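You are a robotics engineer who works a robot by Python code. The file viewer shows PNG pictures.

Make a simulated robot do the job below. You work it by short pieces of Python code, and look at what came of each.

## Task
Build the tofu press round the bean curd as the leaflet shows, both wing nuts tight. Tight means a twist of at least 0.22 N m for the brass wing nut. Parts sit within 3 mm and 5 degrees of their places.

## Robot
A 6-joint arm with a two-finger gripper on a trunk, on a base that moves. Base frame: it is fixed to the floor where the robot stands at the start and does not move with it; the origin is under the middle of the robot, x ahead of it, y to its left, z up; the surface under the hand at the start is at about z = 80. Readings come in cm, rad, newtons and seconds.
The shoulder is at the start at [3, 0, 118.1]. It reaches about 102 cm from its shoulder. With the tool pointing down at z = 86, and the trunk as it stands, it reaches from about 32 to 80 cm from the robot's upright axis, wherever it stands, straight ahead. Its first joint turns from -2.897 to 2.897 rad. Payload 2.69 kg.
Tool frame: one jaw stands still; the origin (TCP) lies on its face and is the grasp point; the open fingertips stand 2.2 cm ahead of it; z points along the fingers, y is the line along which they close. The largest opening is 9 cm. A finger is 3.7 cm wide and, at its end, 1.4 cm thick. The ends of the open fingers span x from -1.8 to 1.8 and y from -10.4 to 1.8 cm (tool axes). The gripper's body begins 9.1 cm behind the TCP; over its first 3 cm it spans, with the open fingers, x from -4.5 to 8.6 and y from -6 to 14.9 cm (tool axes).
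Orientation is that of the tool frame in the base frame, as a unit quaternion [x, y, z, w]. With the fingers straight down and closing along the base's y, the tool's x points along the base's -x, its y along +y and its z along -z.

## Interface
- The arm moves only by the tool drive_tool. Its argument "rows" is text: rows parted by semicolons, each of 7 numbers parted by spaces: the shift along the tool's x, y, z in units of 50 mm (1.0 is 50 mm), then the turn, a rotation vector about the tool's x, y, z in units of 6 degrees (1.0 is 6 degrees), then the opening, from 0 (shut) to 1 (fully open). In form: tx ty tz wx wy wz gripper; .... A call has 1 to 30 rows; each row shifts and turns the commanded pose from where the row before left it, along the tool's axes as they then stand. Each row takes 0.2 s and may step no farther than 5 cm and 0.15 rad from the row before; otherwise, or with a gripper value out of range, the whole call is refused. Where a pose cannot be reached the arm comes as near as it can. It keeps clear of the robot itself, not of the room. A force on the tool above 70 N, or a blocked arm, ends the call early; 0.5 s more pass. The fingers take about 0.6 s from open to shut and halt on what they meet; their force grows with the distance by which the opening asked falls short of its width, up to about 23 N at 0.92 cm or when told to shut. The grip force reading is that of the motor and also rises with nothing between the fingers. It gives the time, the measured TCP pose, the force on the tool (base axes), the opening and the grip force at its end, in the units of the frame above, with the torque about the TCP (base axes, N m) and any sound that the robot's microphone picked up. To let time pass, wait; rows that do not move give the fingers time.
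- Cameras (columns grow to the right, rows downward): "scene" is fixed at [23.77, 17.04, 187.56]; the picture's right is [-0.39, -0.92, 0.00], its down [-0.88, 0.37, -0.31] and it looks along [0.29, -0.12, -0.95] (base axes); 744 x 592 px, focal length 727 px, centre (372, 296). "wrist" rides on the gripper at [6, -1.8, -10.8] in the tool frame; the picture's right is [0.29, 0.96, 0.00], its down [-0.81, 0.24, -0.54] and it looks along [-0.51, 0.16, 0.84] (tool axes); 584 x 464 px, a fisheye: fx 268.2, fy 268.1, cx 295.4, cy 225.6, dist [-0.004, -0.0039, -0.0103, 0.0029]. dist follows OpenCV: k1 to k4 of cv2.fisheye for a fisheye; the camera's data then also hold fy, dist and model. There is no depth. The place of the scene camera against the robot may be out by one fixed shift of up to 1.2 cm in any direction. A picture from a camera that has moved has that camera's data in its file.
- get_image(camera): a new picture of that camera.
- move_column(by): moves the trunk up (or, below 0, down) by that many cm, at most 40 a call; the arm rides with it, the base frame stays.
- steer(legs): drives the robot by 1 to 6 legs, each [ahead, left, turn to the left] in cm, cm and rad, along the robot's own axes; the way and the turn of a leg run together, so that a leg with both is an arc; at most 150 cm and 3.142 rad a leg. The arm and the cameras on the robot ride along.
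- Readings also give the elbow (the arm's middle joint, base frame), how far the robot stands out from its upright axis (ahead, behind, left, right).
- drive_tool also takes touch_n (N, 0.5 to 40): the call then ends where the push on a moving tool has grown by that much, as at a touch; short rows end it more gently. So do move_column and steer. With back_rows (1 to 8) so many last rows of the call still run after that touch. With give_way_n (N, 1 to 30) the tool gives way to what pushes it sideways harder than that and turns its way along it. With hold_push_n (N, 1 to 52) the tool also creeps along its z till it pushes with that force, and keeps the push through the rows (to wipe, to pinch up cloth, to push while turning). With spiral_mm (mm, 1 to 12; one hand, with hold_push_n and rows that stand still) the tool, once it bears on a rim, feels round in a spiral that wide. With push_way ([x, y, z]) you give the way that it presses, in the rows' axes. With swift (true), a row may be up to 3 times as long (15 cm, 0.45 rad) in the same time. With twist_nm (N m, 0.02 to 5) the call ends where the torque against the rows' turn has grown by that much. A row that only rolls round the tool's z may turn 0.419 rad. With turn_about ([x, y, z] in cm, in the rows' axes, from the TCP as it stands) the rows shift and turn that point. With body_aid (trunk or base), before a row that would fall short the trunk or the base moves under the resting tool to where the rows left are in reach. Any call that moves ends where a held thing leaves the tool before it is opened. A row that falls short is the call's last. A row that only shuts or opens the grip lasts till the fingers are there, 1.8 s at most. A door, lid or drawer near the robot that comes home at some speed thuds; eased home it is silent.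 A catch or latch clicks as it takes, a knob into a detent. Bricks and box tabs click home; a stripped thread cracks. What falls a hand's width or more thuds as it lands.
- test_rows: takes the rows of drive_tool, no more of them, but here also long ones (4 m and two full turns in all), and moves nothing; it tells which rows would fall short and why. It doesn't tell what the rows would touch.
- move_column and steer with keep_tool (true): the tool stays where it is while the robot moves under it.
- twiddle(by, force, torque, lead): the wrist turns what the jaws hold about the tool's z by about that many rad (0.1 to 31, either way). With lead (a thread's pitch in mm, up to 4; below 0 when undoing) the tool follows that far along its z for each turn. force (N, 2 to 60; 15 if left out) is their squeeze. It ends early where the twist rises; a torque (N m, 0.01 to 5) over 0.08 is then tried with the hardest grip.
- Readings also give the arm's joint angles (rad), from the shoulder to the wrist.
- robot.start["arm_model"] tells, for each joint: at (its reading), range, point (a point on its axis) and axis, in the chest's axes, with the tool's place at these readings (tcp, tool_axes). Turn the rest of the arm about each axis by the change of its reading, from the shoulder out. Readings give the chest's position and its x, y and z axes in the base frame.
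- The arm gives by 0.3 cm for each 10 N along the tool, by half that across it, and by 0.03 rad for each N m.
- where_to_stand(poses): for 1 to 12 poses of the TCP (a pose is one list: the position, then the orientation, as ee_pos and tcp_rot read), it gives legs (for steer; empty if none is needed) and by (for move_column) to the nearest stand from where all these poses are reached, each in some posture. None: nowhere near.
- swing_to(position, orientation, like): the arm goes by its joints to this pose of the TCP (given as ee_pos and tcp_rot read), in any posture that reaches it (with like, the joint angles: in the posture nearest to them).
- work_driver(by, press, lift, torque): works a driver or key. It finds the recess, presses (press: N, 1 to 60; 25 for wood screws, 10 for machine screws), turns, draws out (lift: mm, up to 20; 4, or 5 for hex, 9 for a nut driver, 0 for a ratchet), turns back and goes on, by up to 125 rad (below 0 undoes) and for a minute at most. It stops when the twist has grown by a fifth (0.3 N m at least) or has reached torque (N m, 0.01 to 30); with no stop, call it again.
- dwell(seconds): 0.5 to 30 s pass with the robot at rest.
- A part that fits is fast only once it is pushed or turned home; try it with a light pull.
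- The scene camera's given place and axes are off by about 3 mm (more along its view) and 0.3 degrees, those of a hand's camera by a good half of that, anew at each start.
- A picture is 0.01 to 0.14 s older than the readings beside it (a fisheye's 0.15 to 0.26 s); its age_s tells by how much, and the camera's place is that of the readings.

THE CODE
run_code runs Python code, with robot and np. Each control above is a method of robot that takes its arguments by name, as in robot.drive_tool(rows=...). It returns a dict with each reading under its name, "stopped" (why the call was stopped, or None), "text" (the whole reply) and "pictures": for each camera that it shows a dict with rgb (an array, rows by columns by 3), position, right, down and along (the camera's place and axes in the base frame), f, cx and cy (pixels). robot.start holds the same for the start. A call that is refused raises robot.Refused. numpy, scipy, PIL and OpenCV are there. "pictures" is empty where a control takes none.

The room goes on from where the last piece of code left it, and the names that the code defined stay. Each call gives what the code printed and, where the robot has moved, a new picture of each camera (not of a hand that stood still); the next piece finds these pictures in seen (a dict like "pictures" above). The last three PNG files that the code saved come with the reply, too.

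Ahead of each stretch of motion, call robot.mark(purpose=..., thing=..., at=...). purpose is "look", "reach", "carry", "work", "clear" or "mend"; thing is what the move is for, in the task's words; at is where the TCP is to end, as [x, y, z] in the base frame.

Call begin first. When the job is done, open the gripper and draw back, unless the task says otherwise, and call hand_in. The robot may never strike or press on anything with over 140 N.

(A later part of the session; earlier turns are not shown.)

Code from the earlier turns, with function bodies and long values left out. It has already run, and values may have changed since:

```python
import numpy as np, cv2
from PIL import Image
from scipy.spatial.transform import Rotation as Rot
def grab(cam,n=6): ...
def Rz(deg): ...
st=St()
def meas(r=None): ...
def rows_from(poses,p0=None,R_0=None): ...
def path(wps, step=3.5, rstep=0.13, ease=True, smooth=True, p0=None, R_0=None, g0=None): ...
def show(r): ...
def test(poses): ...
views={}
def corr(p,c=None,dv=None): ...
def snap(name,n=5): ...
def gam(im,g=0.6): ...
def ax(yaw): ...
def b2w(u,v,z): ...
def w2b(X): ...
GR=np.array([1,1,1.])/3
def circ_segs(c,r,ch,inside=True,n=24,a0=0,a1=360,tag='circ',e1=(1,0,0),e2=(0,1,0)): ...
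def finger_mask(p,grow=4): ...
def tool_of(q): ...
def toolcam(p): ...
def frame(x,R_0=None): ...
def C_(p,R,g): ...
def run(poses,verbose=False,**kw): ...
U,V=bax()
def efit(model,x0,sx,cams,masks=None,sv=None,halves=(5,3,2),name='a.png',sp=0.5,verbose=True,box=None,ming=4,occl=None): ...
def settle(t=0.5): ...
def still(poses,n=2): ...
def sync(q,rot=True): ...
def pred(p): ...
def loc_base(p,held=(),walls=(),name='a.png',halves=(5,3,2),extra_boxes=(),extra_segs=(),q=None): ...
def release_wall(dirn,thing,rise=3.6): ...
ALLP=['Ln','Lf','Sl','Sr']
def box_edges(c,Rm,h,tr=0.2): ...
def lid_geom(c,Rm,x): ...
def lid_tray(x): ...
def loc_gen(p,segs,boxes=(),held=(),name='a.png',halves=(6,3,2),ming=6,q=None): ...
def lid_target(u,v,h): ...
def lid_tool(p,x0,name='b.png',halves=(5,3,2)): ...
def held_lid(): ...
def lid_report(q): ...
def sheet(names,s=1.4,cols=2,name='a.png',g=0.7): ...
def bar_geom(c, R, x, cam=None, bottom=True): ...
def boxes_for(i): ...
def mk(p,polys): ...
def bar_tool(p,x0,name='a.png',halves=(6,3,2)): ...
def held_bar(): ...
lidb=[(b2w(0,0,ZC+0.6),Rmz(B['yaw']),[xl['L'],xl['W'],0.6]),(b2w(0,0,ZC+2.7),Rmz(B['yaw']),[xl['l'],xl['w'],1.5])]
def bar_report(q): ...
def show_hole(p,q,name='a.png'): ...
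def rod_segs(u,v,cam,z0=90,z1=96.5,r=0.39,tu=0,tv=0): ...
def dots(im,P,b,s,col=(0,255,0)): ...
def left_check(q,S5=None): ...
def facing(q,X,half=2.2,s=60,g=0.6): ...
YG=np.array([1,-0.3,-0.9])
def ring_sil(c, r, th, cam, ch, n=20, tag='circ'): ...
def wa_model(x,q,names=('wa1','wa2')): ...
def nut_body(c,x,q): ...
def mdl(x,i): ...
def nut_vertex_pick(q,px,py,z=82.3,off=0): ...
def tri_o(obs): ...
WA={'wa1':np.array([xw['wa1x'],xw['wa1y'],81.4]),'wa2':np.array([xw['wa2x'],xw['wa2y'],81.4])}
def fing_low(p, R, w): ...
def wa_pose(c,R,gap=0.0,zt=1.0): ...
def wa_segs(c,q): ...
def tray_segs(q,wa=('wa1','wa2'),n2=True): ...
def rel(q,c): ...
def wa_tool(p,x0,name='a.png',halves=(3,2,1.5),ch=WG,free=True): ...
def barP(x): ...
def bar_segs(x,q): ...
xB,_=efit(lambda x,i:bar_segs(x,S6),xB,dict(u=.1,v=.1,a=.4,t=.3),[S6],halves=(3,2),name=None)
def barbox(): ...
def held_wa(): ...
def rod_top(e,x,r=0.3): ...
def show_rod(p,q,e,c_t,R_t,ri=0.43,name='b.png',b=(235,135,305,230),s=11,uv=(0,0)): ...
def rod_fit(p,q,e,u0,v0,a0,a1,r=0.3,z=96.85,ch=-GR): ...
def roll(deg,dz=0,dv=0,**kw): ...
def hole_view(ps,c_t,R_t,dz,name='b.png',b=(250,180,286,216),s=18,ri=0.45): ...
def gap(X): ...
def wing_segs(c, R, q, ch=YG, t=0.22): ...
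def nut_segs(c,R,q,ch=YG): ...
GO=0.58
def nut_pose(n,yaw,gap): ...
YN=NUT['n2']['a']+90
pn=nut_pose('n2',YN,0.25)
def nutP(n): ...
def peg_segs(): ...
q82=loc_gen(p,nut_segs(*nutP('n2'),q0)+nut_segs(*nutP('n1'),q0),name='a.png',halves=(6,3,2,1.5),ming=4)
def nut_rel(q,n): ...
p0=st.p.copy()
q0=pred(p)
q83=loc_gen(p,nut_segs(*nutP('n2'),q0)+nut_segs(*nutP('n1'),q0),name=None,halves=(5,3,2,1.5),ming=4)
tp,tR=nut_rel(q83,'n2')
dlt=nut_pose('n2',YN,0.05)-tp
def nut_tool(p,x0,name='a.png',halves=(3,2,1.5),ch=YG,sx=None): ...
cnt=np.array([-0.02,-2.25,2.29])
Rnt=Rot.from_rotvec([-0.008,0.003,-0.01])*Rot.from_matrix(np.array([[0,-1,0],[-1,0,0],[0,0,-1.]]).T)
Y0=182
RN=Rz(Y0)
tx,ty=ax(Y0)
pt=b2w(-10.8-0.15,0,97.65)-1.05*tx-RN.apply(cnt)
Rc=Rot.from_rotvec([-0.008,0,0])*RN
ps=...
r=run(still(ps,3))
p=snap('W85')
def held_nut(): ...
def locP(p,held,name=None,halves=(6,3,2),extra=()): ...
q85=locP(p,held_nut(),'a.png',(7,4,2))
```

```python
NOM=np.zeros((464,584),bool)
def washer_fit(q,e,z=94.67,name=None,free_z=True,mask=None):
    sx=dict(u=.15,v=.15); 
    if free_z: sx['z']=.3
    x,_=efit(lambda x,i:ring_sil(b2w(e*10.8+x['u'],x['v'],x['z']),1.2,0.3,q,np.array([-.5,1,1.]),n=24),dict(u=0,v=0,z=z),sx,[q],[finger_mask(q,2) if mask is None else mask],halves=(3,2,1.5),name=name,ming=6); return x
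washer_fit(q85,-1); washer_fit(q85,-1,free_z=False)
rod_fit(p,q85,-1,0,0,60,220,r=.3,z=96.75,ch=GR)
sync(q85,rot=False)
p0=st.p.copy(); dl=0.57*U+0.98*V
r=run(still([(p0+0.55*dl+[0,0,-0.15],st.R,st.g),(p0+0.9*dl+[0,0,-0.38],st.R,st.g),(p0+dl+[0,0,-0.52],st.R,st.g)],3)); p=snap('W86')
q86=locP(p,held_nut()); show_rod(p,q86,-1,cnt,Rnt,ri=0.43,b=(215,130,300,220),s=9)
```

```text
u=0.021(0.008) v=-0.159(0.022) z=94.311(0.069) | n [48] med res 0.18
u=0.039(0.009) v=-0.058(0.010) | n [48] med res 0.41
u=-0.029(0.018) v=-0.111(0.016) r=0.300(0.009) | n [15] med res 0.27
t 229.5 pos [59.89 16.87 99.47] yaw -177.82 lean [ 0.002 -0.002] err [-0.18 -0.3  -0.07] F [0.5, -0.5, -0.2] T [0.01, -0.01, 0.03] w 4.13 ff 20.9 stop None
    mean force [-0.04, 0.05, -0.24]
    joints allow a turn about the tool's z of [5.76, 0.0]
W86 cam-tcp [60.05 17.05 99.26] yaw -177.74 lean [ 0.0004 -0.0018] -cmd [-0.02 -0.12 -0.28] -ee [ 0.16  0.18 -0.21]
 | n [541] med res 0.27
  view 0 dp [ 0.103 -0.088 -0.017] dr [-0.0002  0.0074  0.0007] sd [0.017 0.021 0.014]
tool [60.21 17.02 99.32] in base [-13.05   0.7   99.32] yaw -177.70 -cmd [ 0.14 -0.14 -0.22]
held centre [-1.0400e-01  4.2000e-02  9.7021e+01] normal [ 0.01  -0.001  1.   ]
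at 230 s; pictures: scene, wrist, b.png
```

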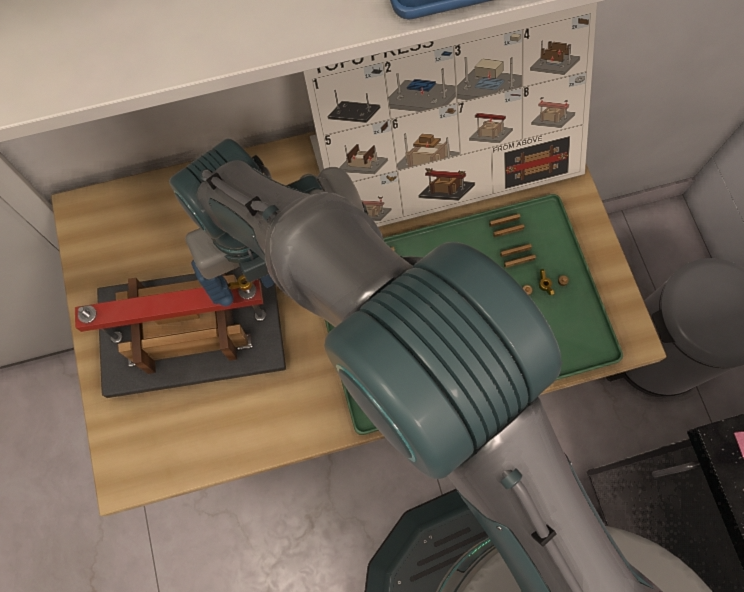

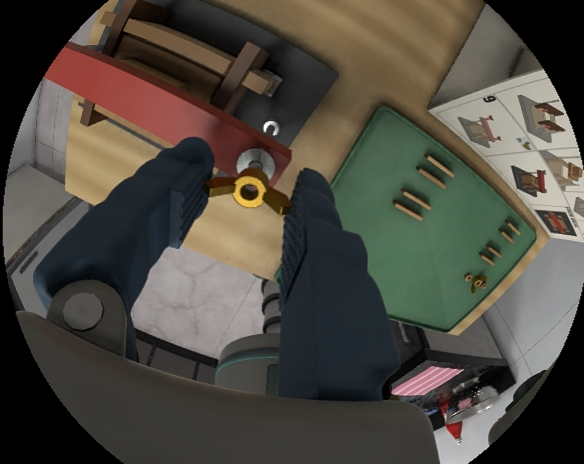

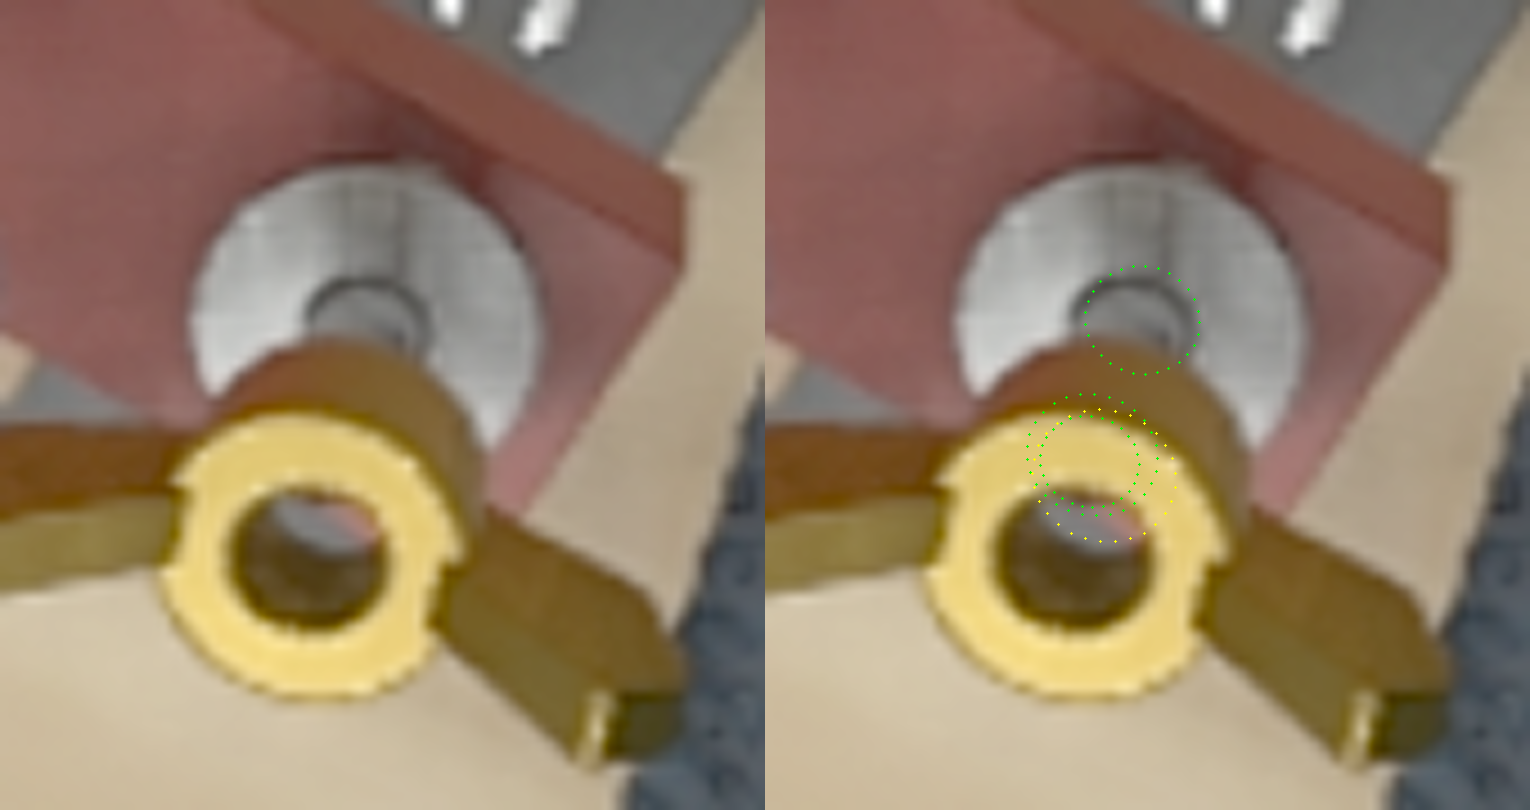

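```python
washer_fit(q86,-1,free_z=False)
sync(q86,rot=False)
p0=st.p+0.13*U-0.01*V
r=run([(p0-[0,0,z],st.R,st.g) for z in(0.05,0.08,0.16,0.24,0.32,0.4,0.48,0.56,0.64,0.72)],touch_n=3.5); print('went',(p0-st.p).round(2)); settle(); p=snap('W87')
q87=locP(p,held_nut()); show_rod(p,q87,-1,cnt,Rnt,ri=0.43,b=(215,130,300,220),s=9); washer_fit(q87,-1,free_z=False)
```

```text
u=0.034(0.009) v=-0.105(0.009) | n [37] med res 0.17
t 231.8 pos [59.88 17.09 98.73] yaw -177.82 lean [ 0.004  -0.0019] err [-0.21 -0.2  -0.09] F [1.7, 0.7, -0.2] T [0.02, -0.07, -0.05] w 4.13 ff 20.7 stop None
    joints allow a turn about the tool's z of [5.76, 0.0]
went [0.   0.   0.72]
t 232.3 pos [59.88 17.09 98.73] yaw -177.94 lean [ 0.    -0.002] err [-0.21 -0.2  -0.09] F [1.6, 0.5, -0.1] T [0.0, -0.07, -0.01] w 4.13 ff 20.6 stop None
    mean force [1.92, 1.1, 0.23]
W87 cam-tcp [59.94 17.03 98.64] yaw -177.73 lean [ 0.0039 -0.0022] -cmd [-0.16 -0.26 -0.18] -ee [ 0.06 -0.06 -0.09]
 | n [520] med res 0.25
  view 0 dp [ 0.028 -0.017 -0.073] dr [ 0.0004  0.008  -0.001 ] sd [0.016 0.02  0.013]
tool [60.17 17.14 98.57] in base [-12.94   0.64  98.57] yaw -177.79 -cmd [ 0.08 -0.15 -0.25]
held centre [ 7.0000e-03 -1.5000e-02  9.6275e+01] normal [0.01  0.002 1.   ]
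u=0.044(0.009) v=-0.109(0.009) | n [42] med res 0.31
at 232 s; pictures: scene, wrist, b.png
```

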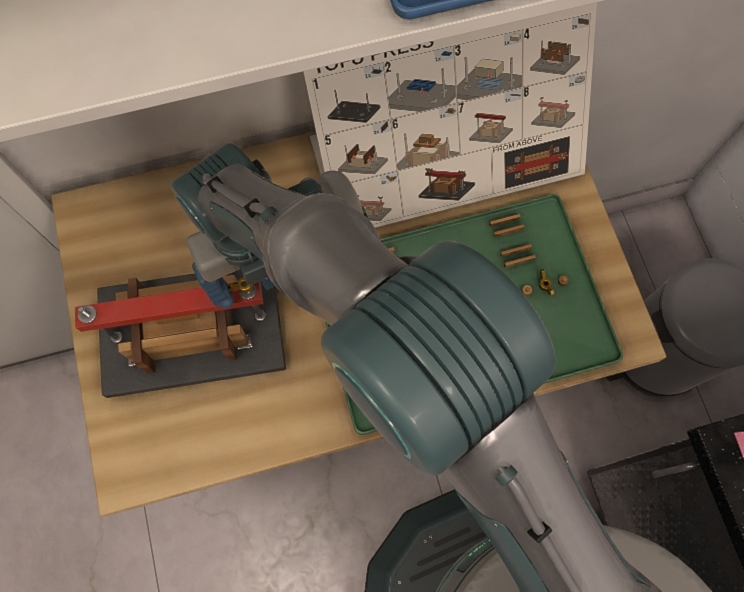

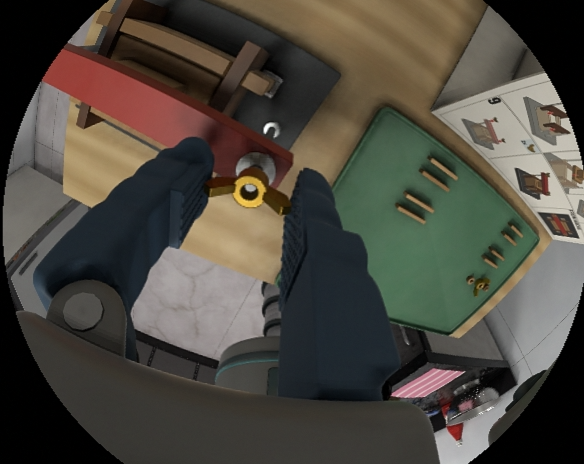

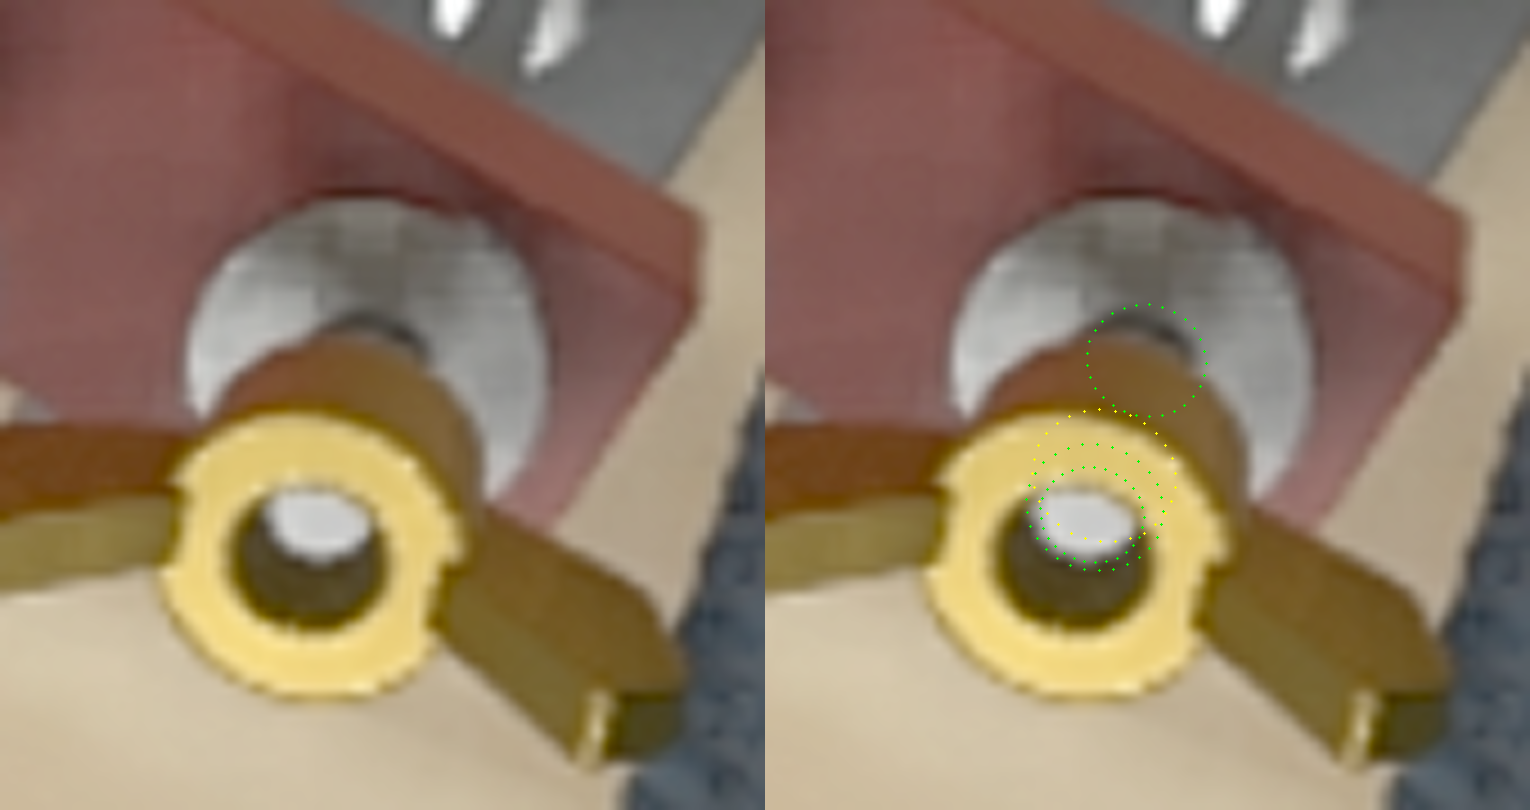

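```python
sync(q87,rot=False)
p0=st.p+[0.03,0.01,0]
r=run([(p0-[0,0,z],st.R,st.g) for z in np.arange(0.1,1.55,0.12)],touch_n=4); print('went',(p0-st.p).round(2)); settle(); p=snap('W88')
q88=locP(p,held_nut()); show_rod(p,q88,-1,cnt,Rnt,ri=0.43,b=(215,130,300,220),s=9); washer_fit(q88,-1,free_z=False)
```

```text
t 235.1 pos [59.96 16.98 97.58] yaw -177.59 lean [ 0.    -0.002] err [-0.16 -0.32  0.  ] F [-3.1, -0.1, 1.2] T [0.05, 0.02, 0.05] w 4.13 ff 20.9 stop stopped in row 12: the force on the tool changed by as much as was asked; the commanded pose now lies on the row's line, as far along as the tool got
    joints allow a turn about the tool's z of [5.76, 0.0]
    stopped in row 12 the force on the tool changed by as much as was asked; the commanded pose now lies on the row's line, as far along as the tool got
went [0.   0.   1.24]
t 235.6 pos [59.96 16.98 97.58] yaw -177.59 lean [ 0.    -0.002] err [-0.16 -0.32  0.  ] F [-2.8, 0.7, 0.9] T [0.03, 0.02, 0.04] w 4.13 ff 20.9 stop None
    mean force [-2.7, 0.51, 1.19]
W88 cam-tcp [60.08 17.19 97.69] yaw -177.51 lean [-0.0006 -0.003 ] -cmd [-0.05 -0.12  0.11] -ee [0.12 0.21 0.11]
 | n [520] med res 0.25
  view 0 dp [ 0.12  -0.023  0.15 ] dr [ 0.0014  0.007  -0.0019] sd [0.015 0.019 0.012]
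tool [60.25 17.16 97.52] in base [-12.91   0.7   97.52] yaw -177.62 -cmd [ 0.12 -0.15 -0.06]
held centre [3.4000e-02 3.6000e-02 9.5225e+01] normal [ 0.01  -0.002  1.   ]
u=0.057(0.010) v=-0.100(0.010) | n [33] med res 0.40
at 236 s; pictures: scene, wrist, b.png
```

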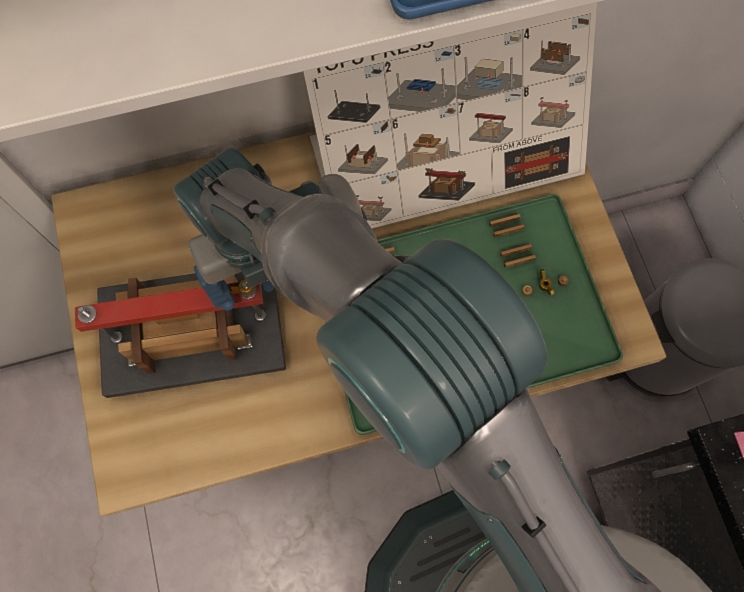

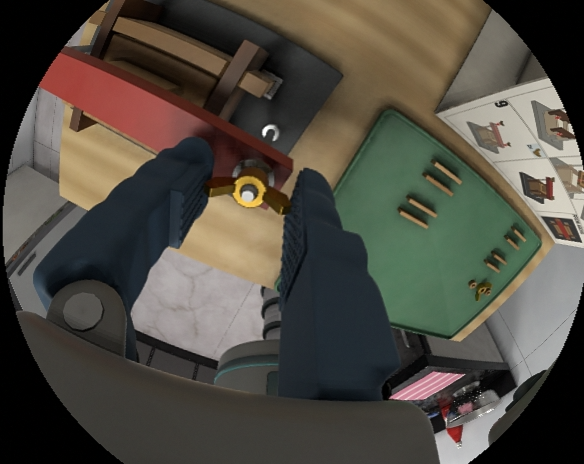

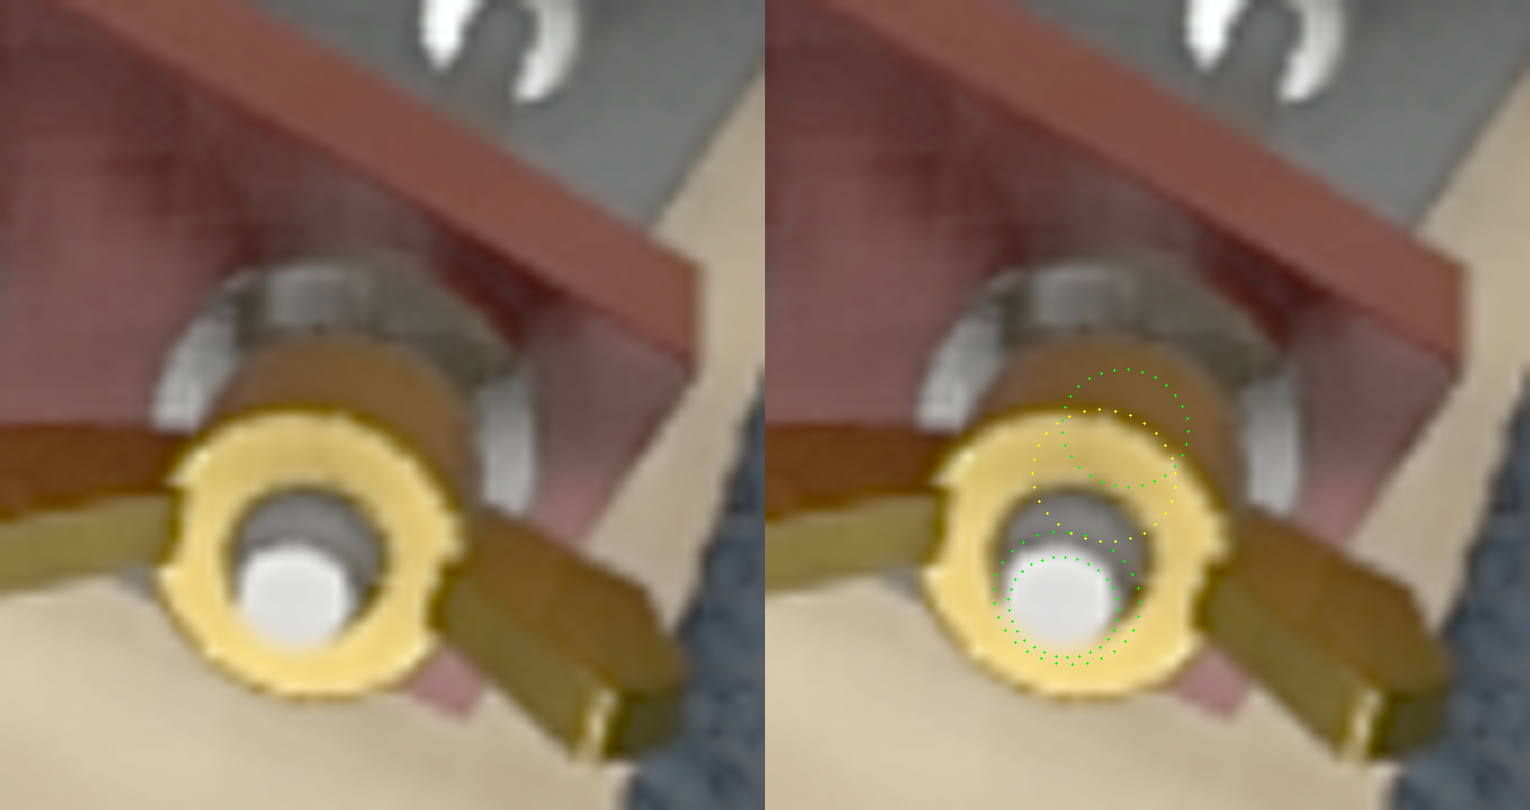

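```python
robot.mark(purpose='work',thing='brass wing nut',at=[float(a) for a in b2w(-10.8,2.25,97.0)])
AXN=np.array([-0.02,-2.25,0.0])
def turn(deg,g=None,n=None,tail=0,about=None,**kw):
    about=AXN if about is None else np.asarray(about,float); g=st.g if g is None else g
    n=n or int(np.ceil(abs(deg)/23.5)); w=deg/n/6
    rows='; '.join(['0 0 0 0 0 %.4f %.3f'%(w,g)]*n+['0 0 0 0 0 0 %.3f'%g]*tail)
    r=robot.drive_tool(rows=rows,turn_about=[float(a) for a in about],**kw); st.last=r
    c=st.p+st.R.apply(about); st.R=st.R*Rot.from_euler('z',deg,degrees=True); st.p=c-st.R.apply(about); st.g=g
    show(r); axis_report(r); return r
def axis_report(r):
    pm,Rm=meas(r); F=np.array(r.get('mean force',r['force']),float); a=Rm.apply(AXN)
    print('   axis',(w2b(pm+a)).round(2),'j6 %.3f'%r['joint angles'][-1],'twist about nut %.3f'%(r['ft_torque'][2]+np.cross(-a/100,F)[2]))
axis_report(st.last)
r=turn(90,hold_push_n=4,tail=2); print(r['text'])
```

```text
axis [-11.    -0.18  97.58] j6 -2.892 twist about nut -0.020
Traceback (most recent call last):
  File "code136", line 14, in <module>
    r=turn(90,hold_push_n=4,tail=2); print(r['text'])
  File "code136", line 7, in turn
    r=robot.drive_tool(rows=rows,turn_about=[float(a) for a in about],**kw); st.last=r
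Refused: row 1 steps farther than a row can; nothing moved
at 236 s; pictures: scene, wrist
```

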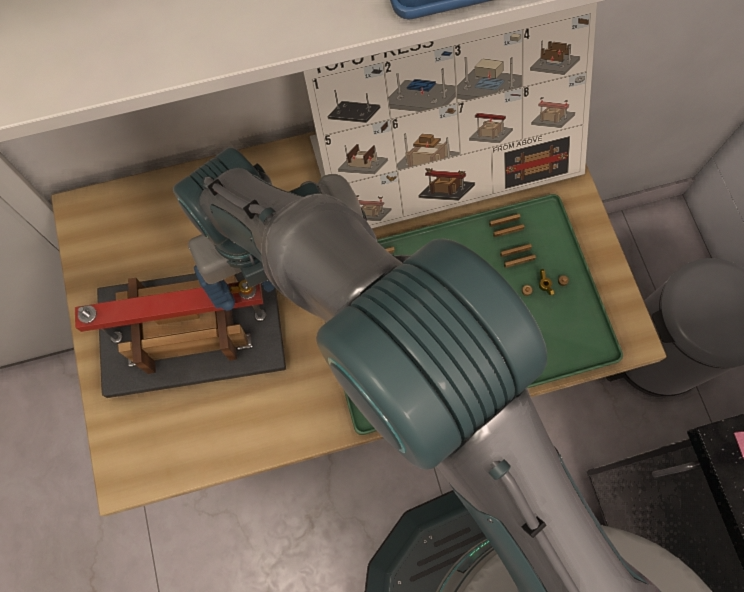

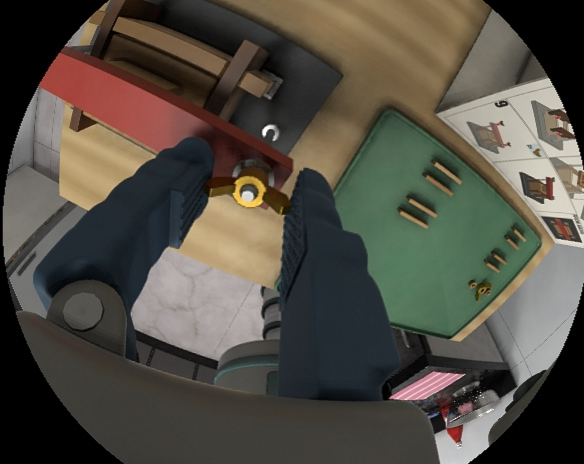

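```python
r=turn(90,n=11,hold_push_n=4,tail=2); print(r['text']); p=snap('W89')
```

```text
t 238.6 pos [57.82 19.22 97.46] yaw 92.43 lean [ 0.0072 -0.0041] err [ 0.04 -0.23 -0.1 ] F [3.7, -0.9, 3.6] T [-0.03, -0.05, -0.01] w 4.13 ff 21.2 stop None
    mean force [2.37, 0.24, 3.28]
    joints allow a turn about the tool's z of [4.189, -1.745]
   axis [-1.084e+01  1.000e-02  9.748e+01] j6 -1.262 twist about nut -0.013
t: 238.6
ee_pos: [57.82, 19.22, 97.46]
tcp_rot: [0.722, -0.692, 0.004, -0.001]
force: [3.7, -0.9, 3.6]
mean force: [2.37, 0.24, 3.28]
ft_torque: [-0.03, -0.05, -0.01]
grip_width: 4.13
finger_force: 21.2
joint angles: [-0.34, 0.703, 0.0, 1.695, -0.012, 0.735, -1.262]
elbow: [30.31, 10.13, 146.3]
joints allow a turn about the tool's z of: [4.189, -1.745]
trunk travel left (down, up): [-25.0, 29.0]
robot x, y, heading: [-0.33, -0.69, -0.002]
stands out: [63.9, 27.0, 27.0, 27.0]
chest position: [0.49, 0.18, 118.09]
chest axes: [[1.0, 0.0, -0.0033], [0.0, 1.0, -0.001], [0.0033, 0.001, 1.0]]
W89 cam-tcp [57.82 19.27 97.47] yaw 92.21 lean [ 0.006  -0.0052] -cmd [ 0.05 -0.18 -0.1 ] -ee [0.   0.05 0.01]
at 239 s; pictures: scene, wrist
```

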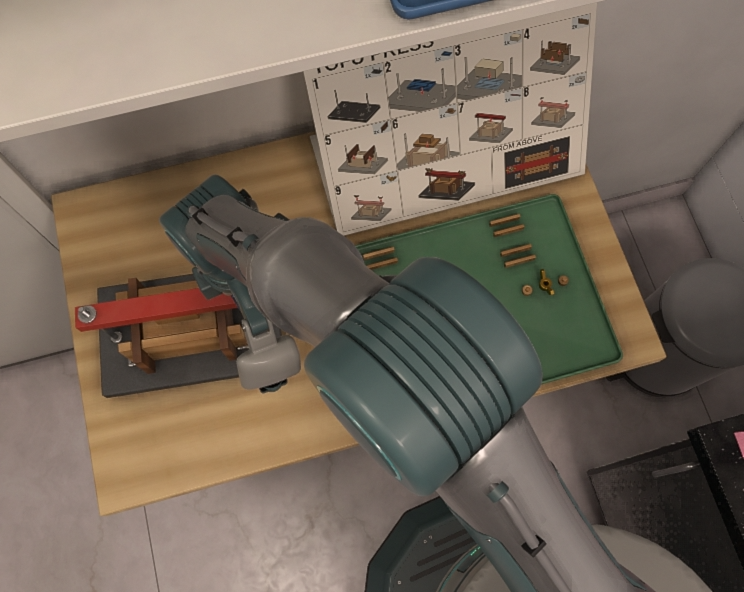

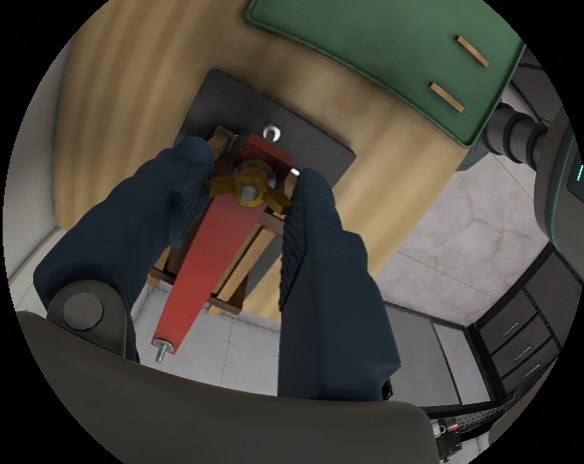

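```python
r=turn(235,n=28,hold_push_n=4,tail=2,twist_nm=0.25); p=snap('W90')
def tipz(p,z0=0.7,name=None):
    t=toolcam(p); 
    x,_=efit(lambda x,i:circ_segs([x['x'],x['y'],x['z']],0.3,GR,n=20,tag='any'),dict(x=-0.02,y=-2.25,z=z0),dict(x=.003,y=.1,z=.4),[t],[NOM],halves=(2,1.5,1.5),name=name,ming=3); return x
T=[cv2.resize(gam(views[k]['rgb'][150:230,200:300],0.6),None,fx=6,fy=6,interpolation=cv2.INTER_CUBIC) for k in('W88','W89','W90')]
Image.fromarray(np.hstack(T)).save('a.png')
for k in('W88','W89','W90'): tipz(views[k])
```

```text
t 245.5 pos [61.18 17.46 97.43] yaw -142.66 lean [-0.0013 -0.0025] err [-0.22 -0.31 -0.15] F [-2.6, -0.3, 4.1] T [0.18, 0.13, 0.06] w 4.13 ff 20.5 stop None
    mean force [-2.22, -0.19, 3.93]
    joints allow a turn about the tool's z of [0.175, -5.76]
   axis [-11.    -0.23  97.43] j6 2.786 twist about nut 0.018
W90 cam-tcp [61.24 17.57 97.33] yaw -142.70 lean [-0.0021 -0.0023] -cmd [-0.15 -0.2  -0.25] -ee [ 0.06  0.11 -0.1 ]
Traceback (most recent call last):
  File "code138", line 4, in tipz
    x,_=efit(lambda x,i:circ_segs([x['x'],x['y'],x['z']],0.3,GR,n=20,tag='any'),dict(x=-0.02,y=-2.25,z=z0),dict(x=.003,y=.1,z=.4),[t],[NOM],halves=(2,1.5,1.5),name=name,ming=3); return x
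        ~~~~^^^^^^^^^^^^^^^^^^^^^^^^^^^^^^^^^^^^^^^^^^^^^^^^^^^^^^^^^^^^^^^^^^^^^^^^^^^^^^^^^^^^^^^^^^^^^^^^^^^^^^^^^^^^^^^^^^^^^^^^^^^^^^^^^^^^^^^^^^^^^^^^^^^^^^^^^^^^^^^^^^^^
  File "code38", line 58, in efit
    sol=least_squares(f,(z-z0)/sg,diff_step=None,max_nfev=25,ftol=1e-4); z=z0+sol.x*sg
  File "code38", line 57, in f
    zz=z0+dz*sg; e=res(zz)/sp; return np.r_[np.sign(e)*np.sqrt(np.log1p(e*e)),dz]
                   ~~~^^^^
  File "code38", line 55, in res
    return np.concatenate(out)
           ~~~~~~~~~~~~~~^^^^^
ValueError: need at least one array to concatenate
at 246 s; pictures: scene, wrist, a.png
```

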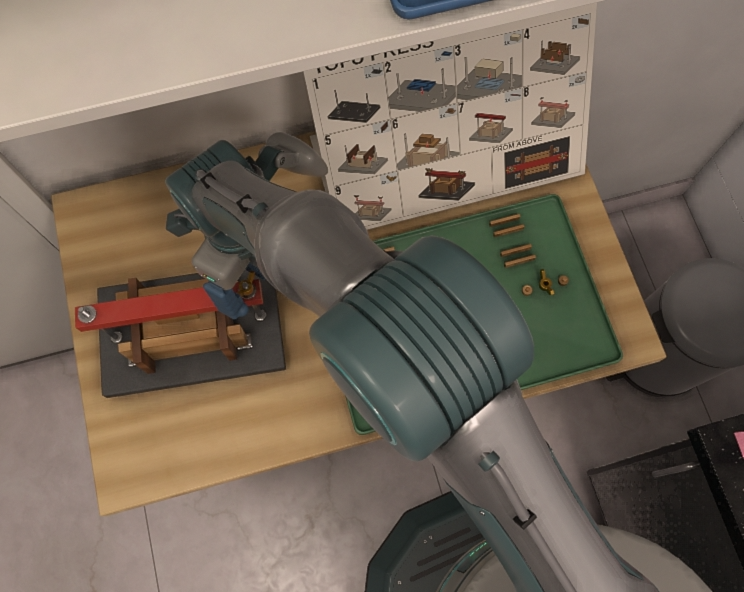

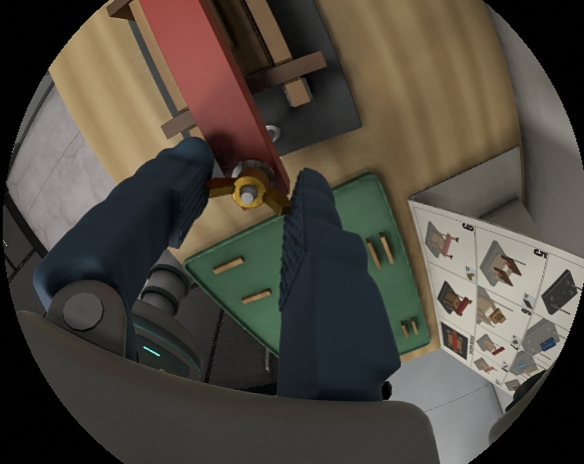

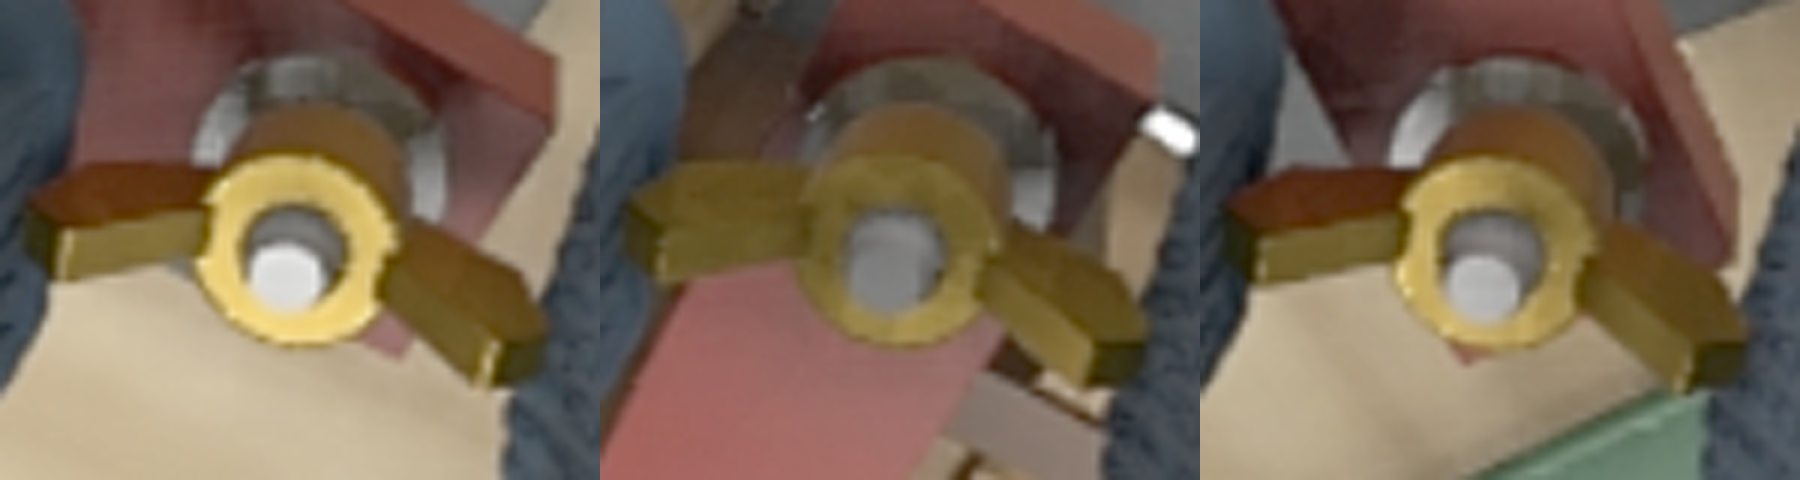

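```python
st.p[2]=97.43-0.12
GC=0.36; PITCH=0.125
def about_pose(c,R,s,z,g): 
    q=c-R.apply(AXN+[0,-s,0]); q[2]=z; return (q,R,g)
def regrip(deg=180,dz=0.0,s=0.45,n=9):
    c=st.p+st.R.apply(AXN); R_0=st.R; z=st.p[2]+dz; Rk=lambda a:R_0*Rot.from_euler('z',-a,degrees=True)
    wt=np.ones(n); wt[0]=wt[-1]=0.55; an=np.cumsum(wt)/wt.sum()*deg
    ps=[(st.p.copy(),R_0,GO),about_pose(c,R_0,s,z,GO)]+[about_pose(c,Rk(a),s,z,GO) for a in an]
    ps+=[about_pose(c,Rk(deg),s*0.8,z,GO),about_pose(c,Rk(deg),0,z,GO),about_pose(c,Rk(deg),0,z,GC)]
    r=run(ps,swift=True); axis_report(r); return r
def stroke(deg=180,n=13,tail=0,lead=PITCH,**kw):
    c=st.p+st.R.apply(AXN); R_0=st.R; z=st.p[2]
    wt=np.ones(n)
    if deg/n>8.5: wt[0]=wt[-1]=0.55; kw['swift']=True
    an=np.cumsum(wt)/wt.sum()*deg
    ps=[about_pose(c,R_0*Rot.from_euler('z',a,degrees=True),0,z-lead*a/360,st.g) for a in an]; ps+=[ps[-1]]*tail
    r=robot.drive_tool(rows=rows_from(ps),**kw); st.last=r
    if r['stopped']: print(r['text'])
    else: st.p,st.R=ps[-1][0],ps[-1][1]
    show(r); axis_report(r); return r
r=regrip(dz=0.12); p=snap('W91')
T=[cv2.resize(gam(views[k]['rgb'][150:230,200:300],0.6),None,fx=7,fy=7,interpolation=cv2.INTER_CUBIC) for k in('W90','W91')]
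Image.fromarray(np.hstack(T)).save('a.png')
```

```text
t 249.9 pos [58.64 20.92 97.48] yaw 37.34 lean [ 0.0007 -0.0082] err [-0.02 -0.42  0.05] F [4.1, -3.5, 0.7] T [-0.01, -0.01, 0.04] w 4.13 ff 20.6 stop None
    joints allow a turn about the tool's z of [3.142, -2.618]
   axis [-1.104e+01  1.000e-02  9.750e+01] j6 -0.281 twist about nut 0.015
W91 cam-tcp [58.74 21.02 97.35] yaw 37.40 lean [-0.0003 -0.0072] -cmd [ 0.08 -0.32 -0.08] -ee [ 0.1   0.1  -0.13]
at 250 s; pictures: scene, wrist, a.png
```

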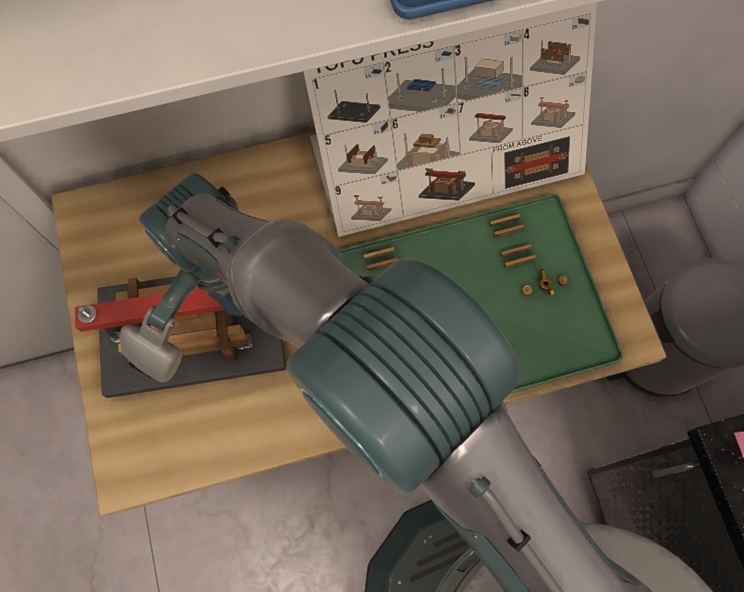

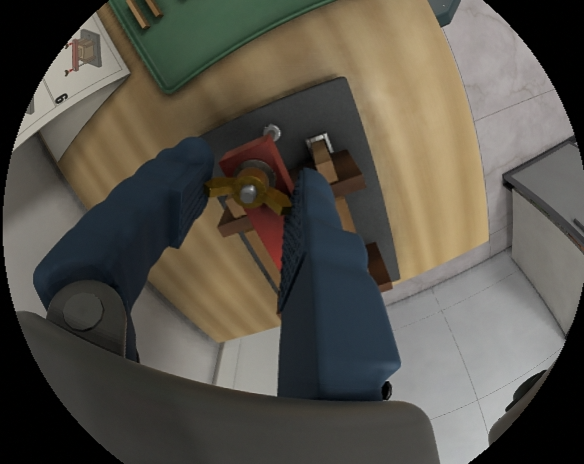

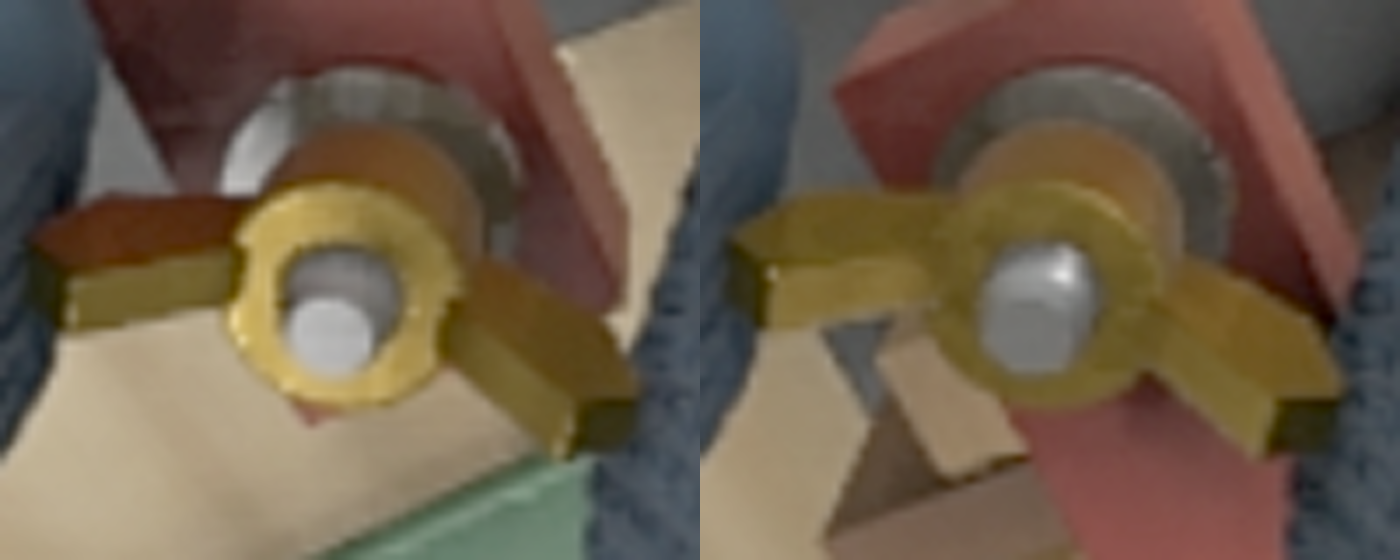

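```python
def gapview(ks,name='a.png',s=6):
    Image.fromarray(np.hstack([cv2.resize(gam(views[k]['rgb'][150:230,200:300],0.6),None,fx=s,fy=s,interpolation=cv2.INTER_CUBIC) for k in ks])).save(name)
half_turns=325/180
for i in range(3):
    r=stroke(twist_nm=0.3,tail=2 if i==2 else 0)
    if r['stopped']: break
    half_turns+=1
    if i<2:
        r=regrip()
        if r['stopped'] or abs(r['grip_width']-4.13)>0.1: break
p=snap('W92'); gapview(['W90','W92'],s=8); print(half_turns)
st.d=np.array([-0.1,-0.15,-0.1]); 
for k in('W90','W92'):
    pk=views[k]; pk['cmd']=(pk['ee']+[0.2,0.15,-0.1]-st.d,pk['cmd'][1]); q=locP(pk,held_nut()); globals()['q'+k[1:]]=q
    xn_,c_,R_=nut_tool(pk,dict(cx=-0.02,cy=-2.25,cz=2.29,rx=0,ry=0,rz=0),name=None,ch=np.array([.3,.7,-1.]))
    tp,tR=tool_of(q); print(k,'nut base',w2b(tp+tR.apply(c_)).round(3))
```

```text
t 253.3 pos [61.09 17.45 97.27] yaw -142.55 lean [0. 0.] err [-0.31 -0.32 -0.1 ] F [-1.6, -2.4, 1.2] T [0.0, -0.02, 0.07] w 4.13 ff 20.1 stop None
    joints allow a turn about the tool's z of [0.175, -5.76]
   axis [-11.04  -0.32  97.27] j6 2.782 twist about nut 0.008
t 256.6 pos [58.6  20.97 97.47] yaw 37.20 lean [-0.0019 -0.007 ] err [-0.06 -0.37  0.1 ] F [3.1, -3.4, -0.5] T [0.04, 0.01, 0.02] w 4.13 ff 20.8 stop None
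    joints allow a turn about the tool's z of [3.142, -2.618]
   axis [-1.100e+01 -5.000e-02  9.748e+01] j6 -0.281 twist about nut 0.012
t 259.8 pos [61.18 17.5  97.3 ] yaw -143.02 lean [-0.0019 -0.0006] err [-0.22 -0.27 -0.01] F [0.4, -1.5, 0.2] T [0.13, 0.12, 0.03] w 4.13 ff 21.0 stop None
    joints allow a turn about the tool's z of [0.175, -5.76]
   axis [-10.95  -0.23  97.3 ] j6 2.789 twist about nut 0.017
t 263.1 pos [58.55 20.75 97.35] yaw 37.45 lean [ 0.0057 -0.0044] err [-0.11 -0.59  0.04] F [4.0, -3.9, 0.6] T [0.06, 0.03, 0.0] w 4.13 ff 21.2 stop None
    joints allow a turn about the tool's z of [3.142, -2.618]
   axis [-1.122e+01 -4.000e-02  9.737e+01] j6 -0.281 twist about nut -0.017
t 266.2 pos [61.22 17.5  97.36] yaw -143.02 lean [-0.0038 -0.0013] err [-0.18 -0.27  0.12] F [-3.1, -0.8, 0.1] T [0.07, 0.07, 0.04] w 4.13 ff 20.7 stop None
    mean force [-1.83, -0.66, 0.08]
    joints allow a turn about the tool's z of [0.175, -5.76]
   axis [-10.94  -0.19  97.36] j6 2.789 twist about nut -0.002
W92 cam-tcp [61.21 17.65 97.26] yaw -143.05 lean [-0.0051 -0.0032] -cmd [-0.18 -0.12  0.01] -ee [-0.01  0.15 -0.1 ]
4.805555555555555
 | n [403] med res 0.30
  view 0 dp [ 0.135  0.082 -0.003] dr [-0.0007  0.0021  0.0072] sd [0.013 0.021 0.013]
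tool [61.53 17.66 97.34] in base [-12.12   1.83  97.34] yaw -142.29 -cmd [ 0.13 -0.11  0.1 ]
cx=-0.088(0.024) cy=-2.263(0.018) cz=2.351(0.050) rx=-0.010(0.017) ry=-0.013(0.012) rz=-0.009(0.013) | n [43] med res 0.18
rot deg [-0.6 -0.7 -0.5]
W90 nut base [-1.0792e+01 -8.0000e-03  9.4989e+01]
 | n [380] med res 0.23
  view 0 dp [ 0.13   0.052 -0.038] dr [0.0012 0.0012 0.0083] sd [0.012 0.02  0.012]
tool [61.58 17.68 97.22] in base [-12.08   1.87  97.22] yaw -142.57 -cmd [ 0.18 -0.08 -0.02]
cx=-0.131(0.027) cy=-2.253(0.020) cz=2.333(0.054) rx=-0.018(0.018) ry=-0.022(0.013) rz=-0.023(0.013) | n [38] med res 0.27
rot deg [-1.  -1.3 -1.3]
W92 nut base [-1.0785e+01  1.5000e-02  9.4894e+01]
at 266 s; pictures: scene, wrist, a.png
```

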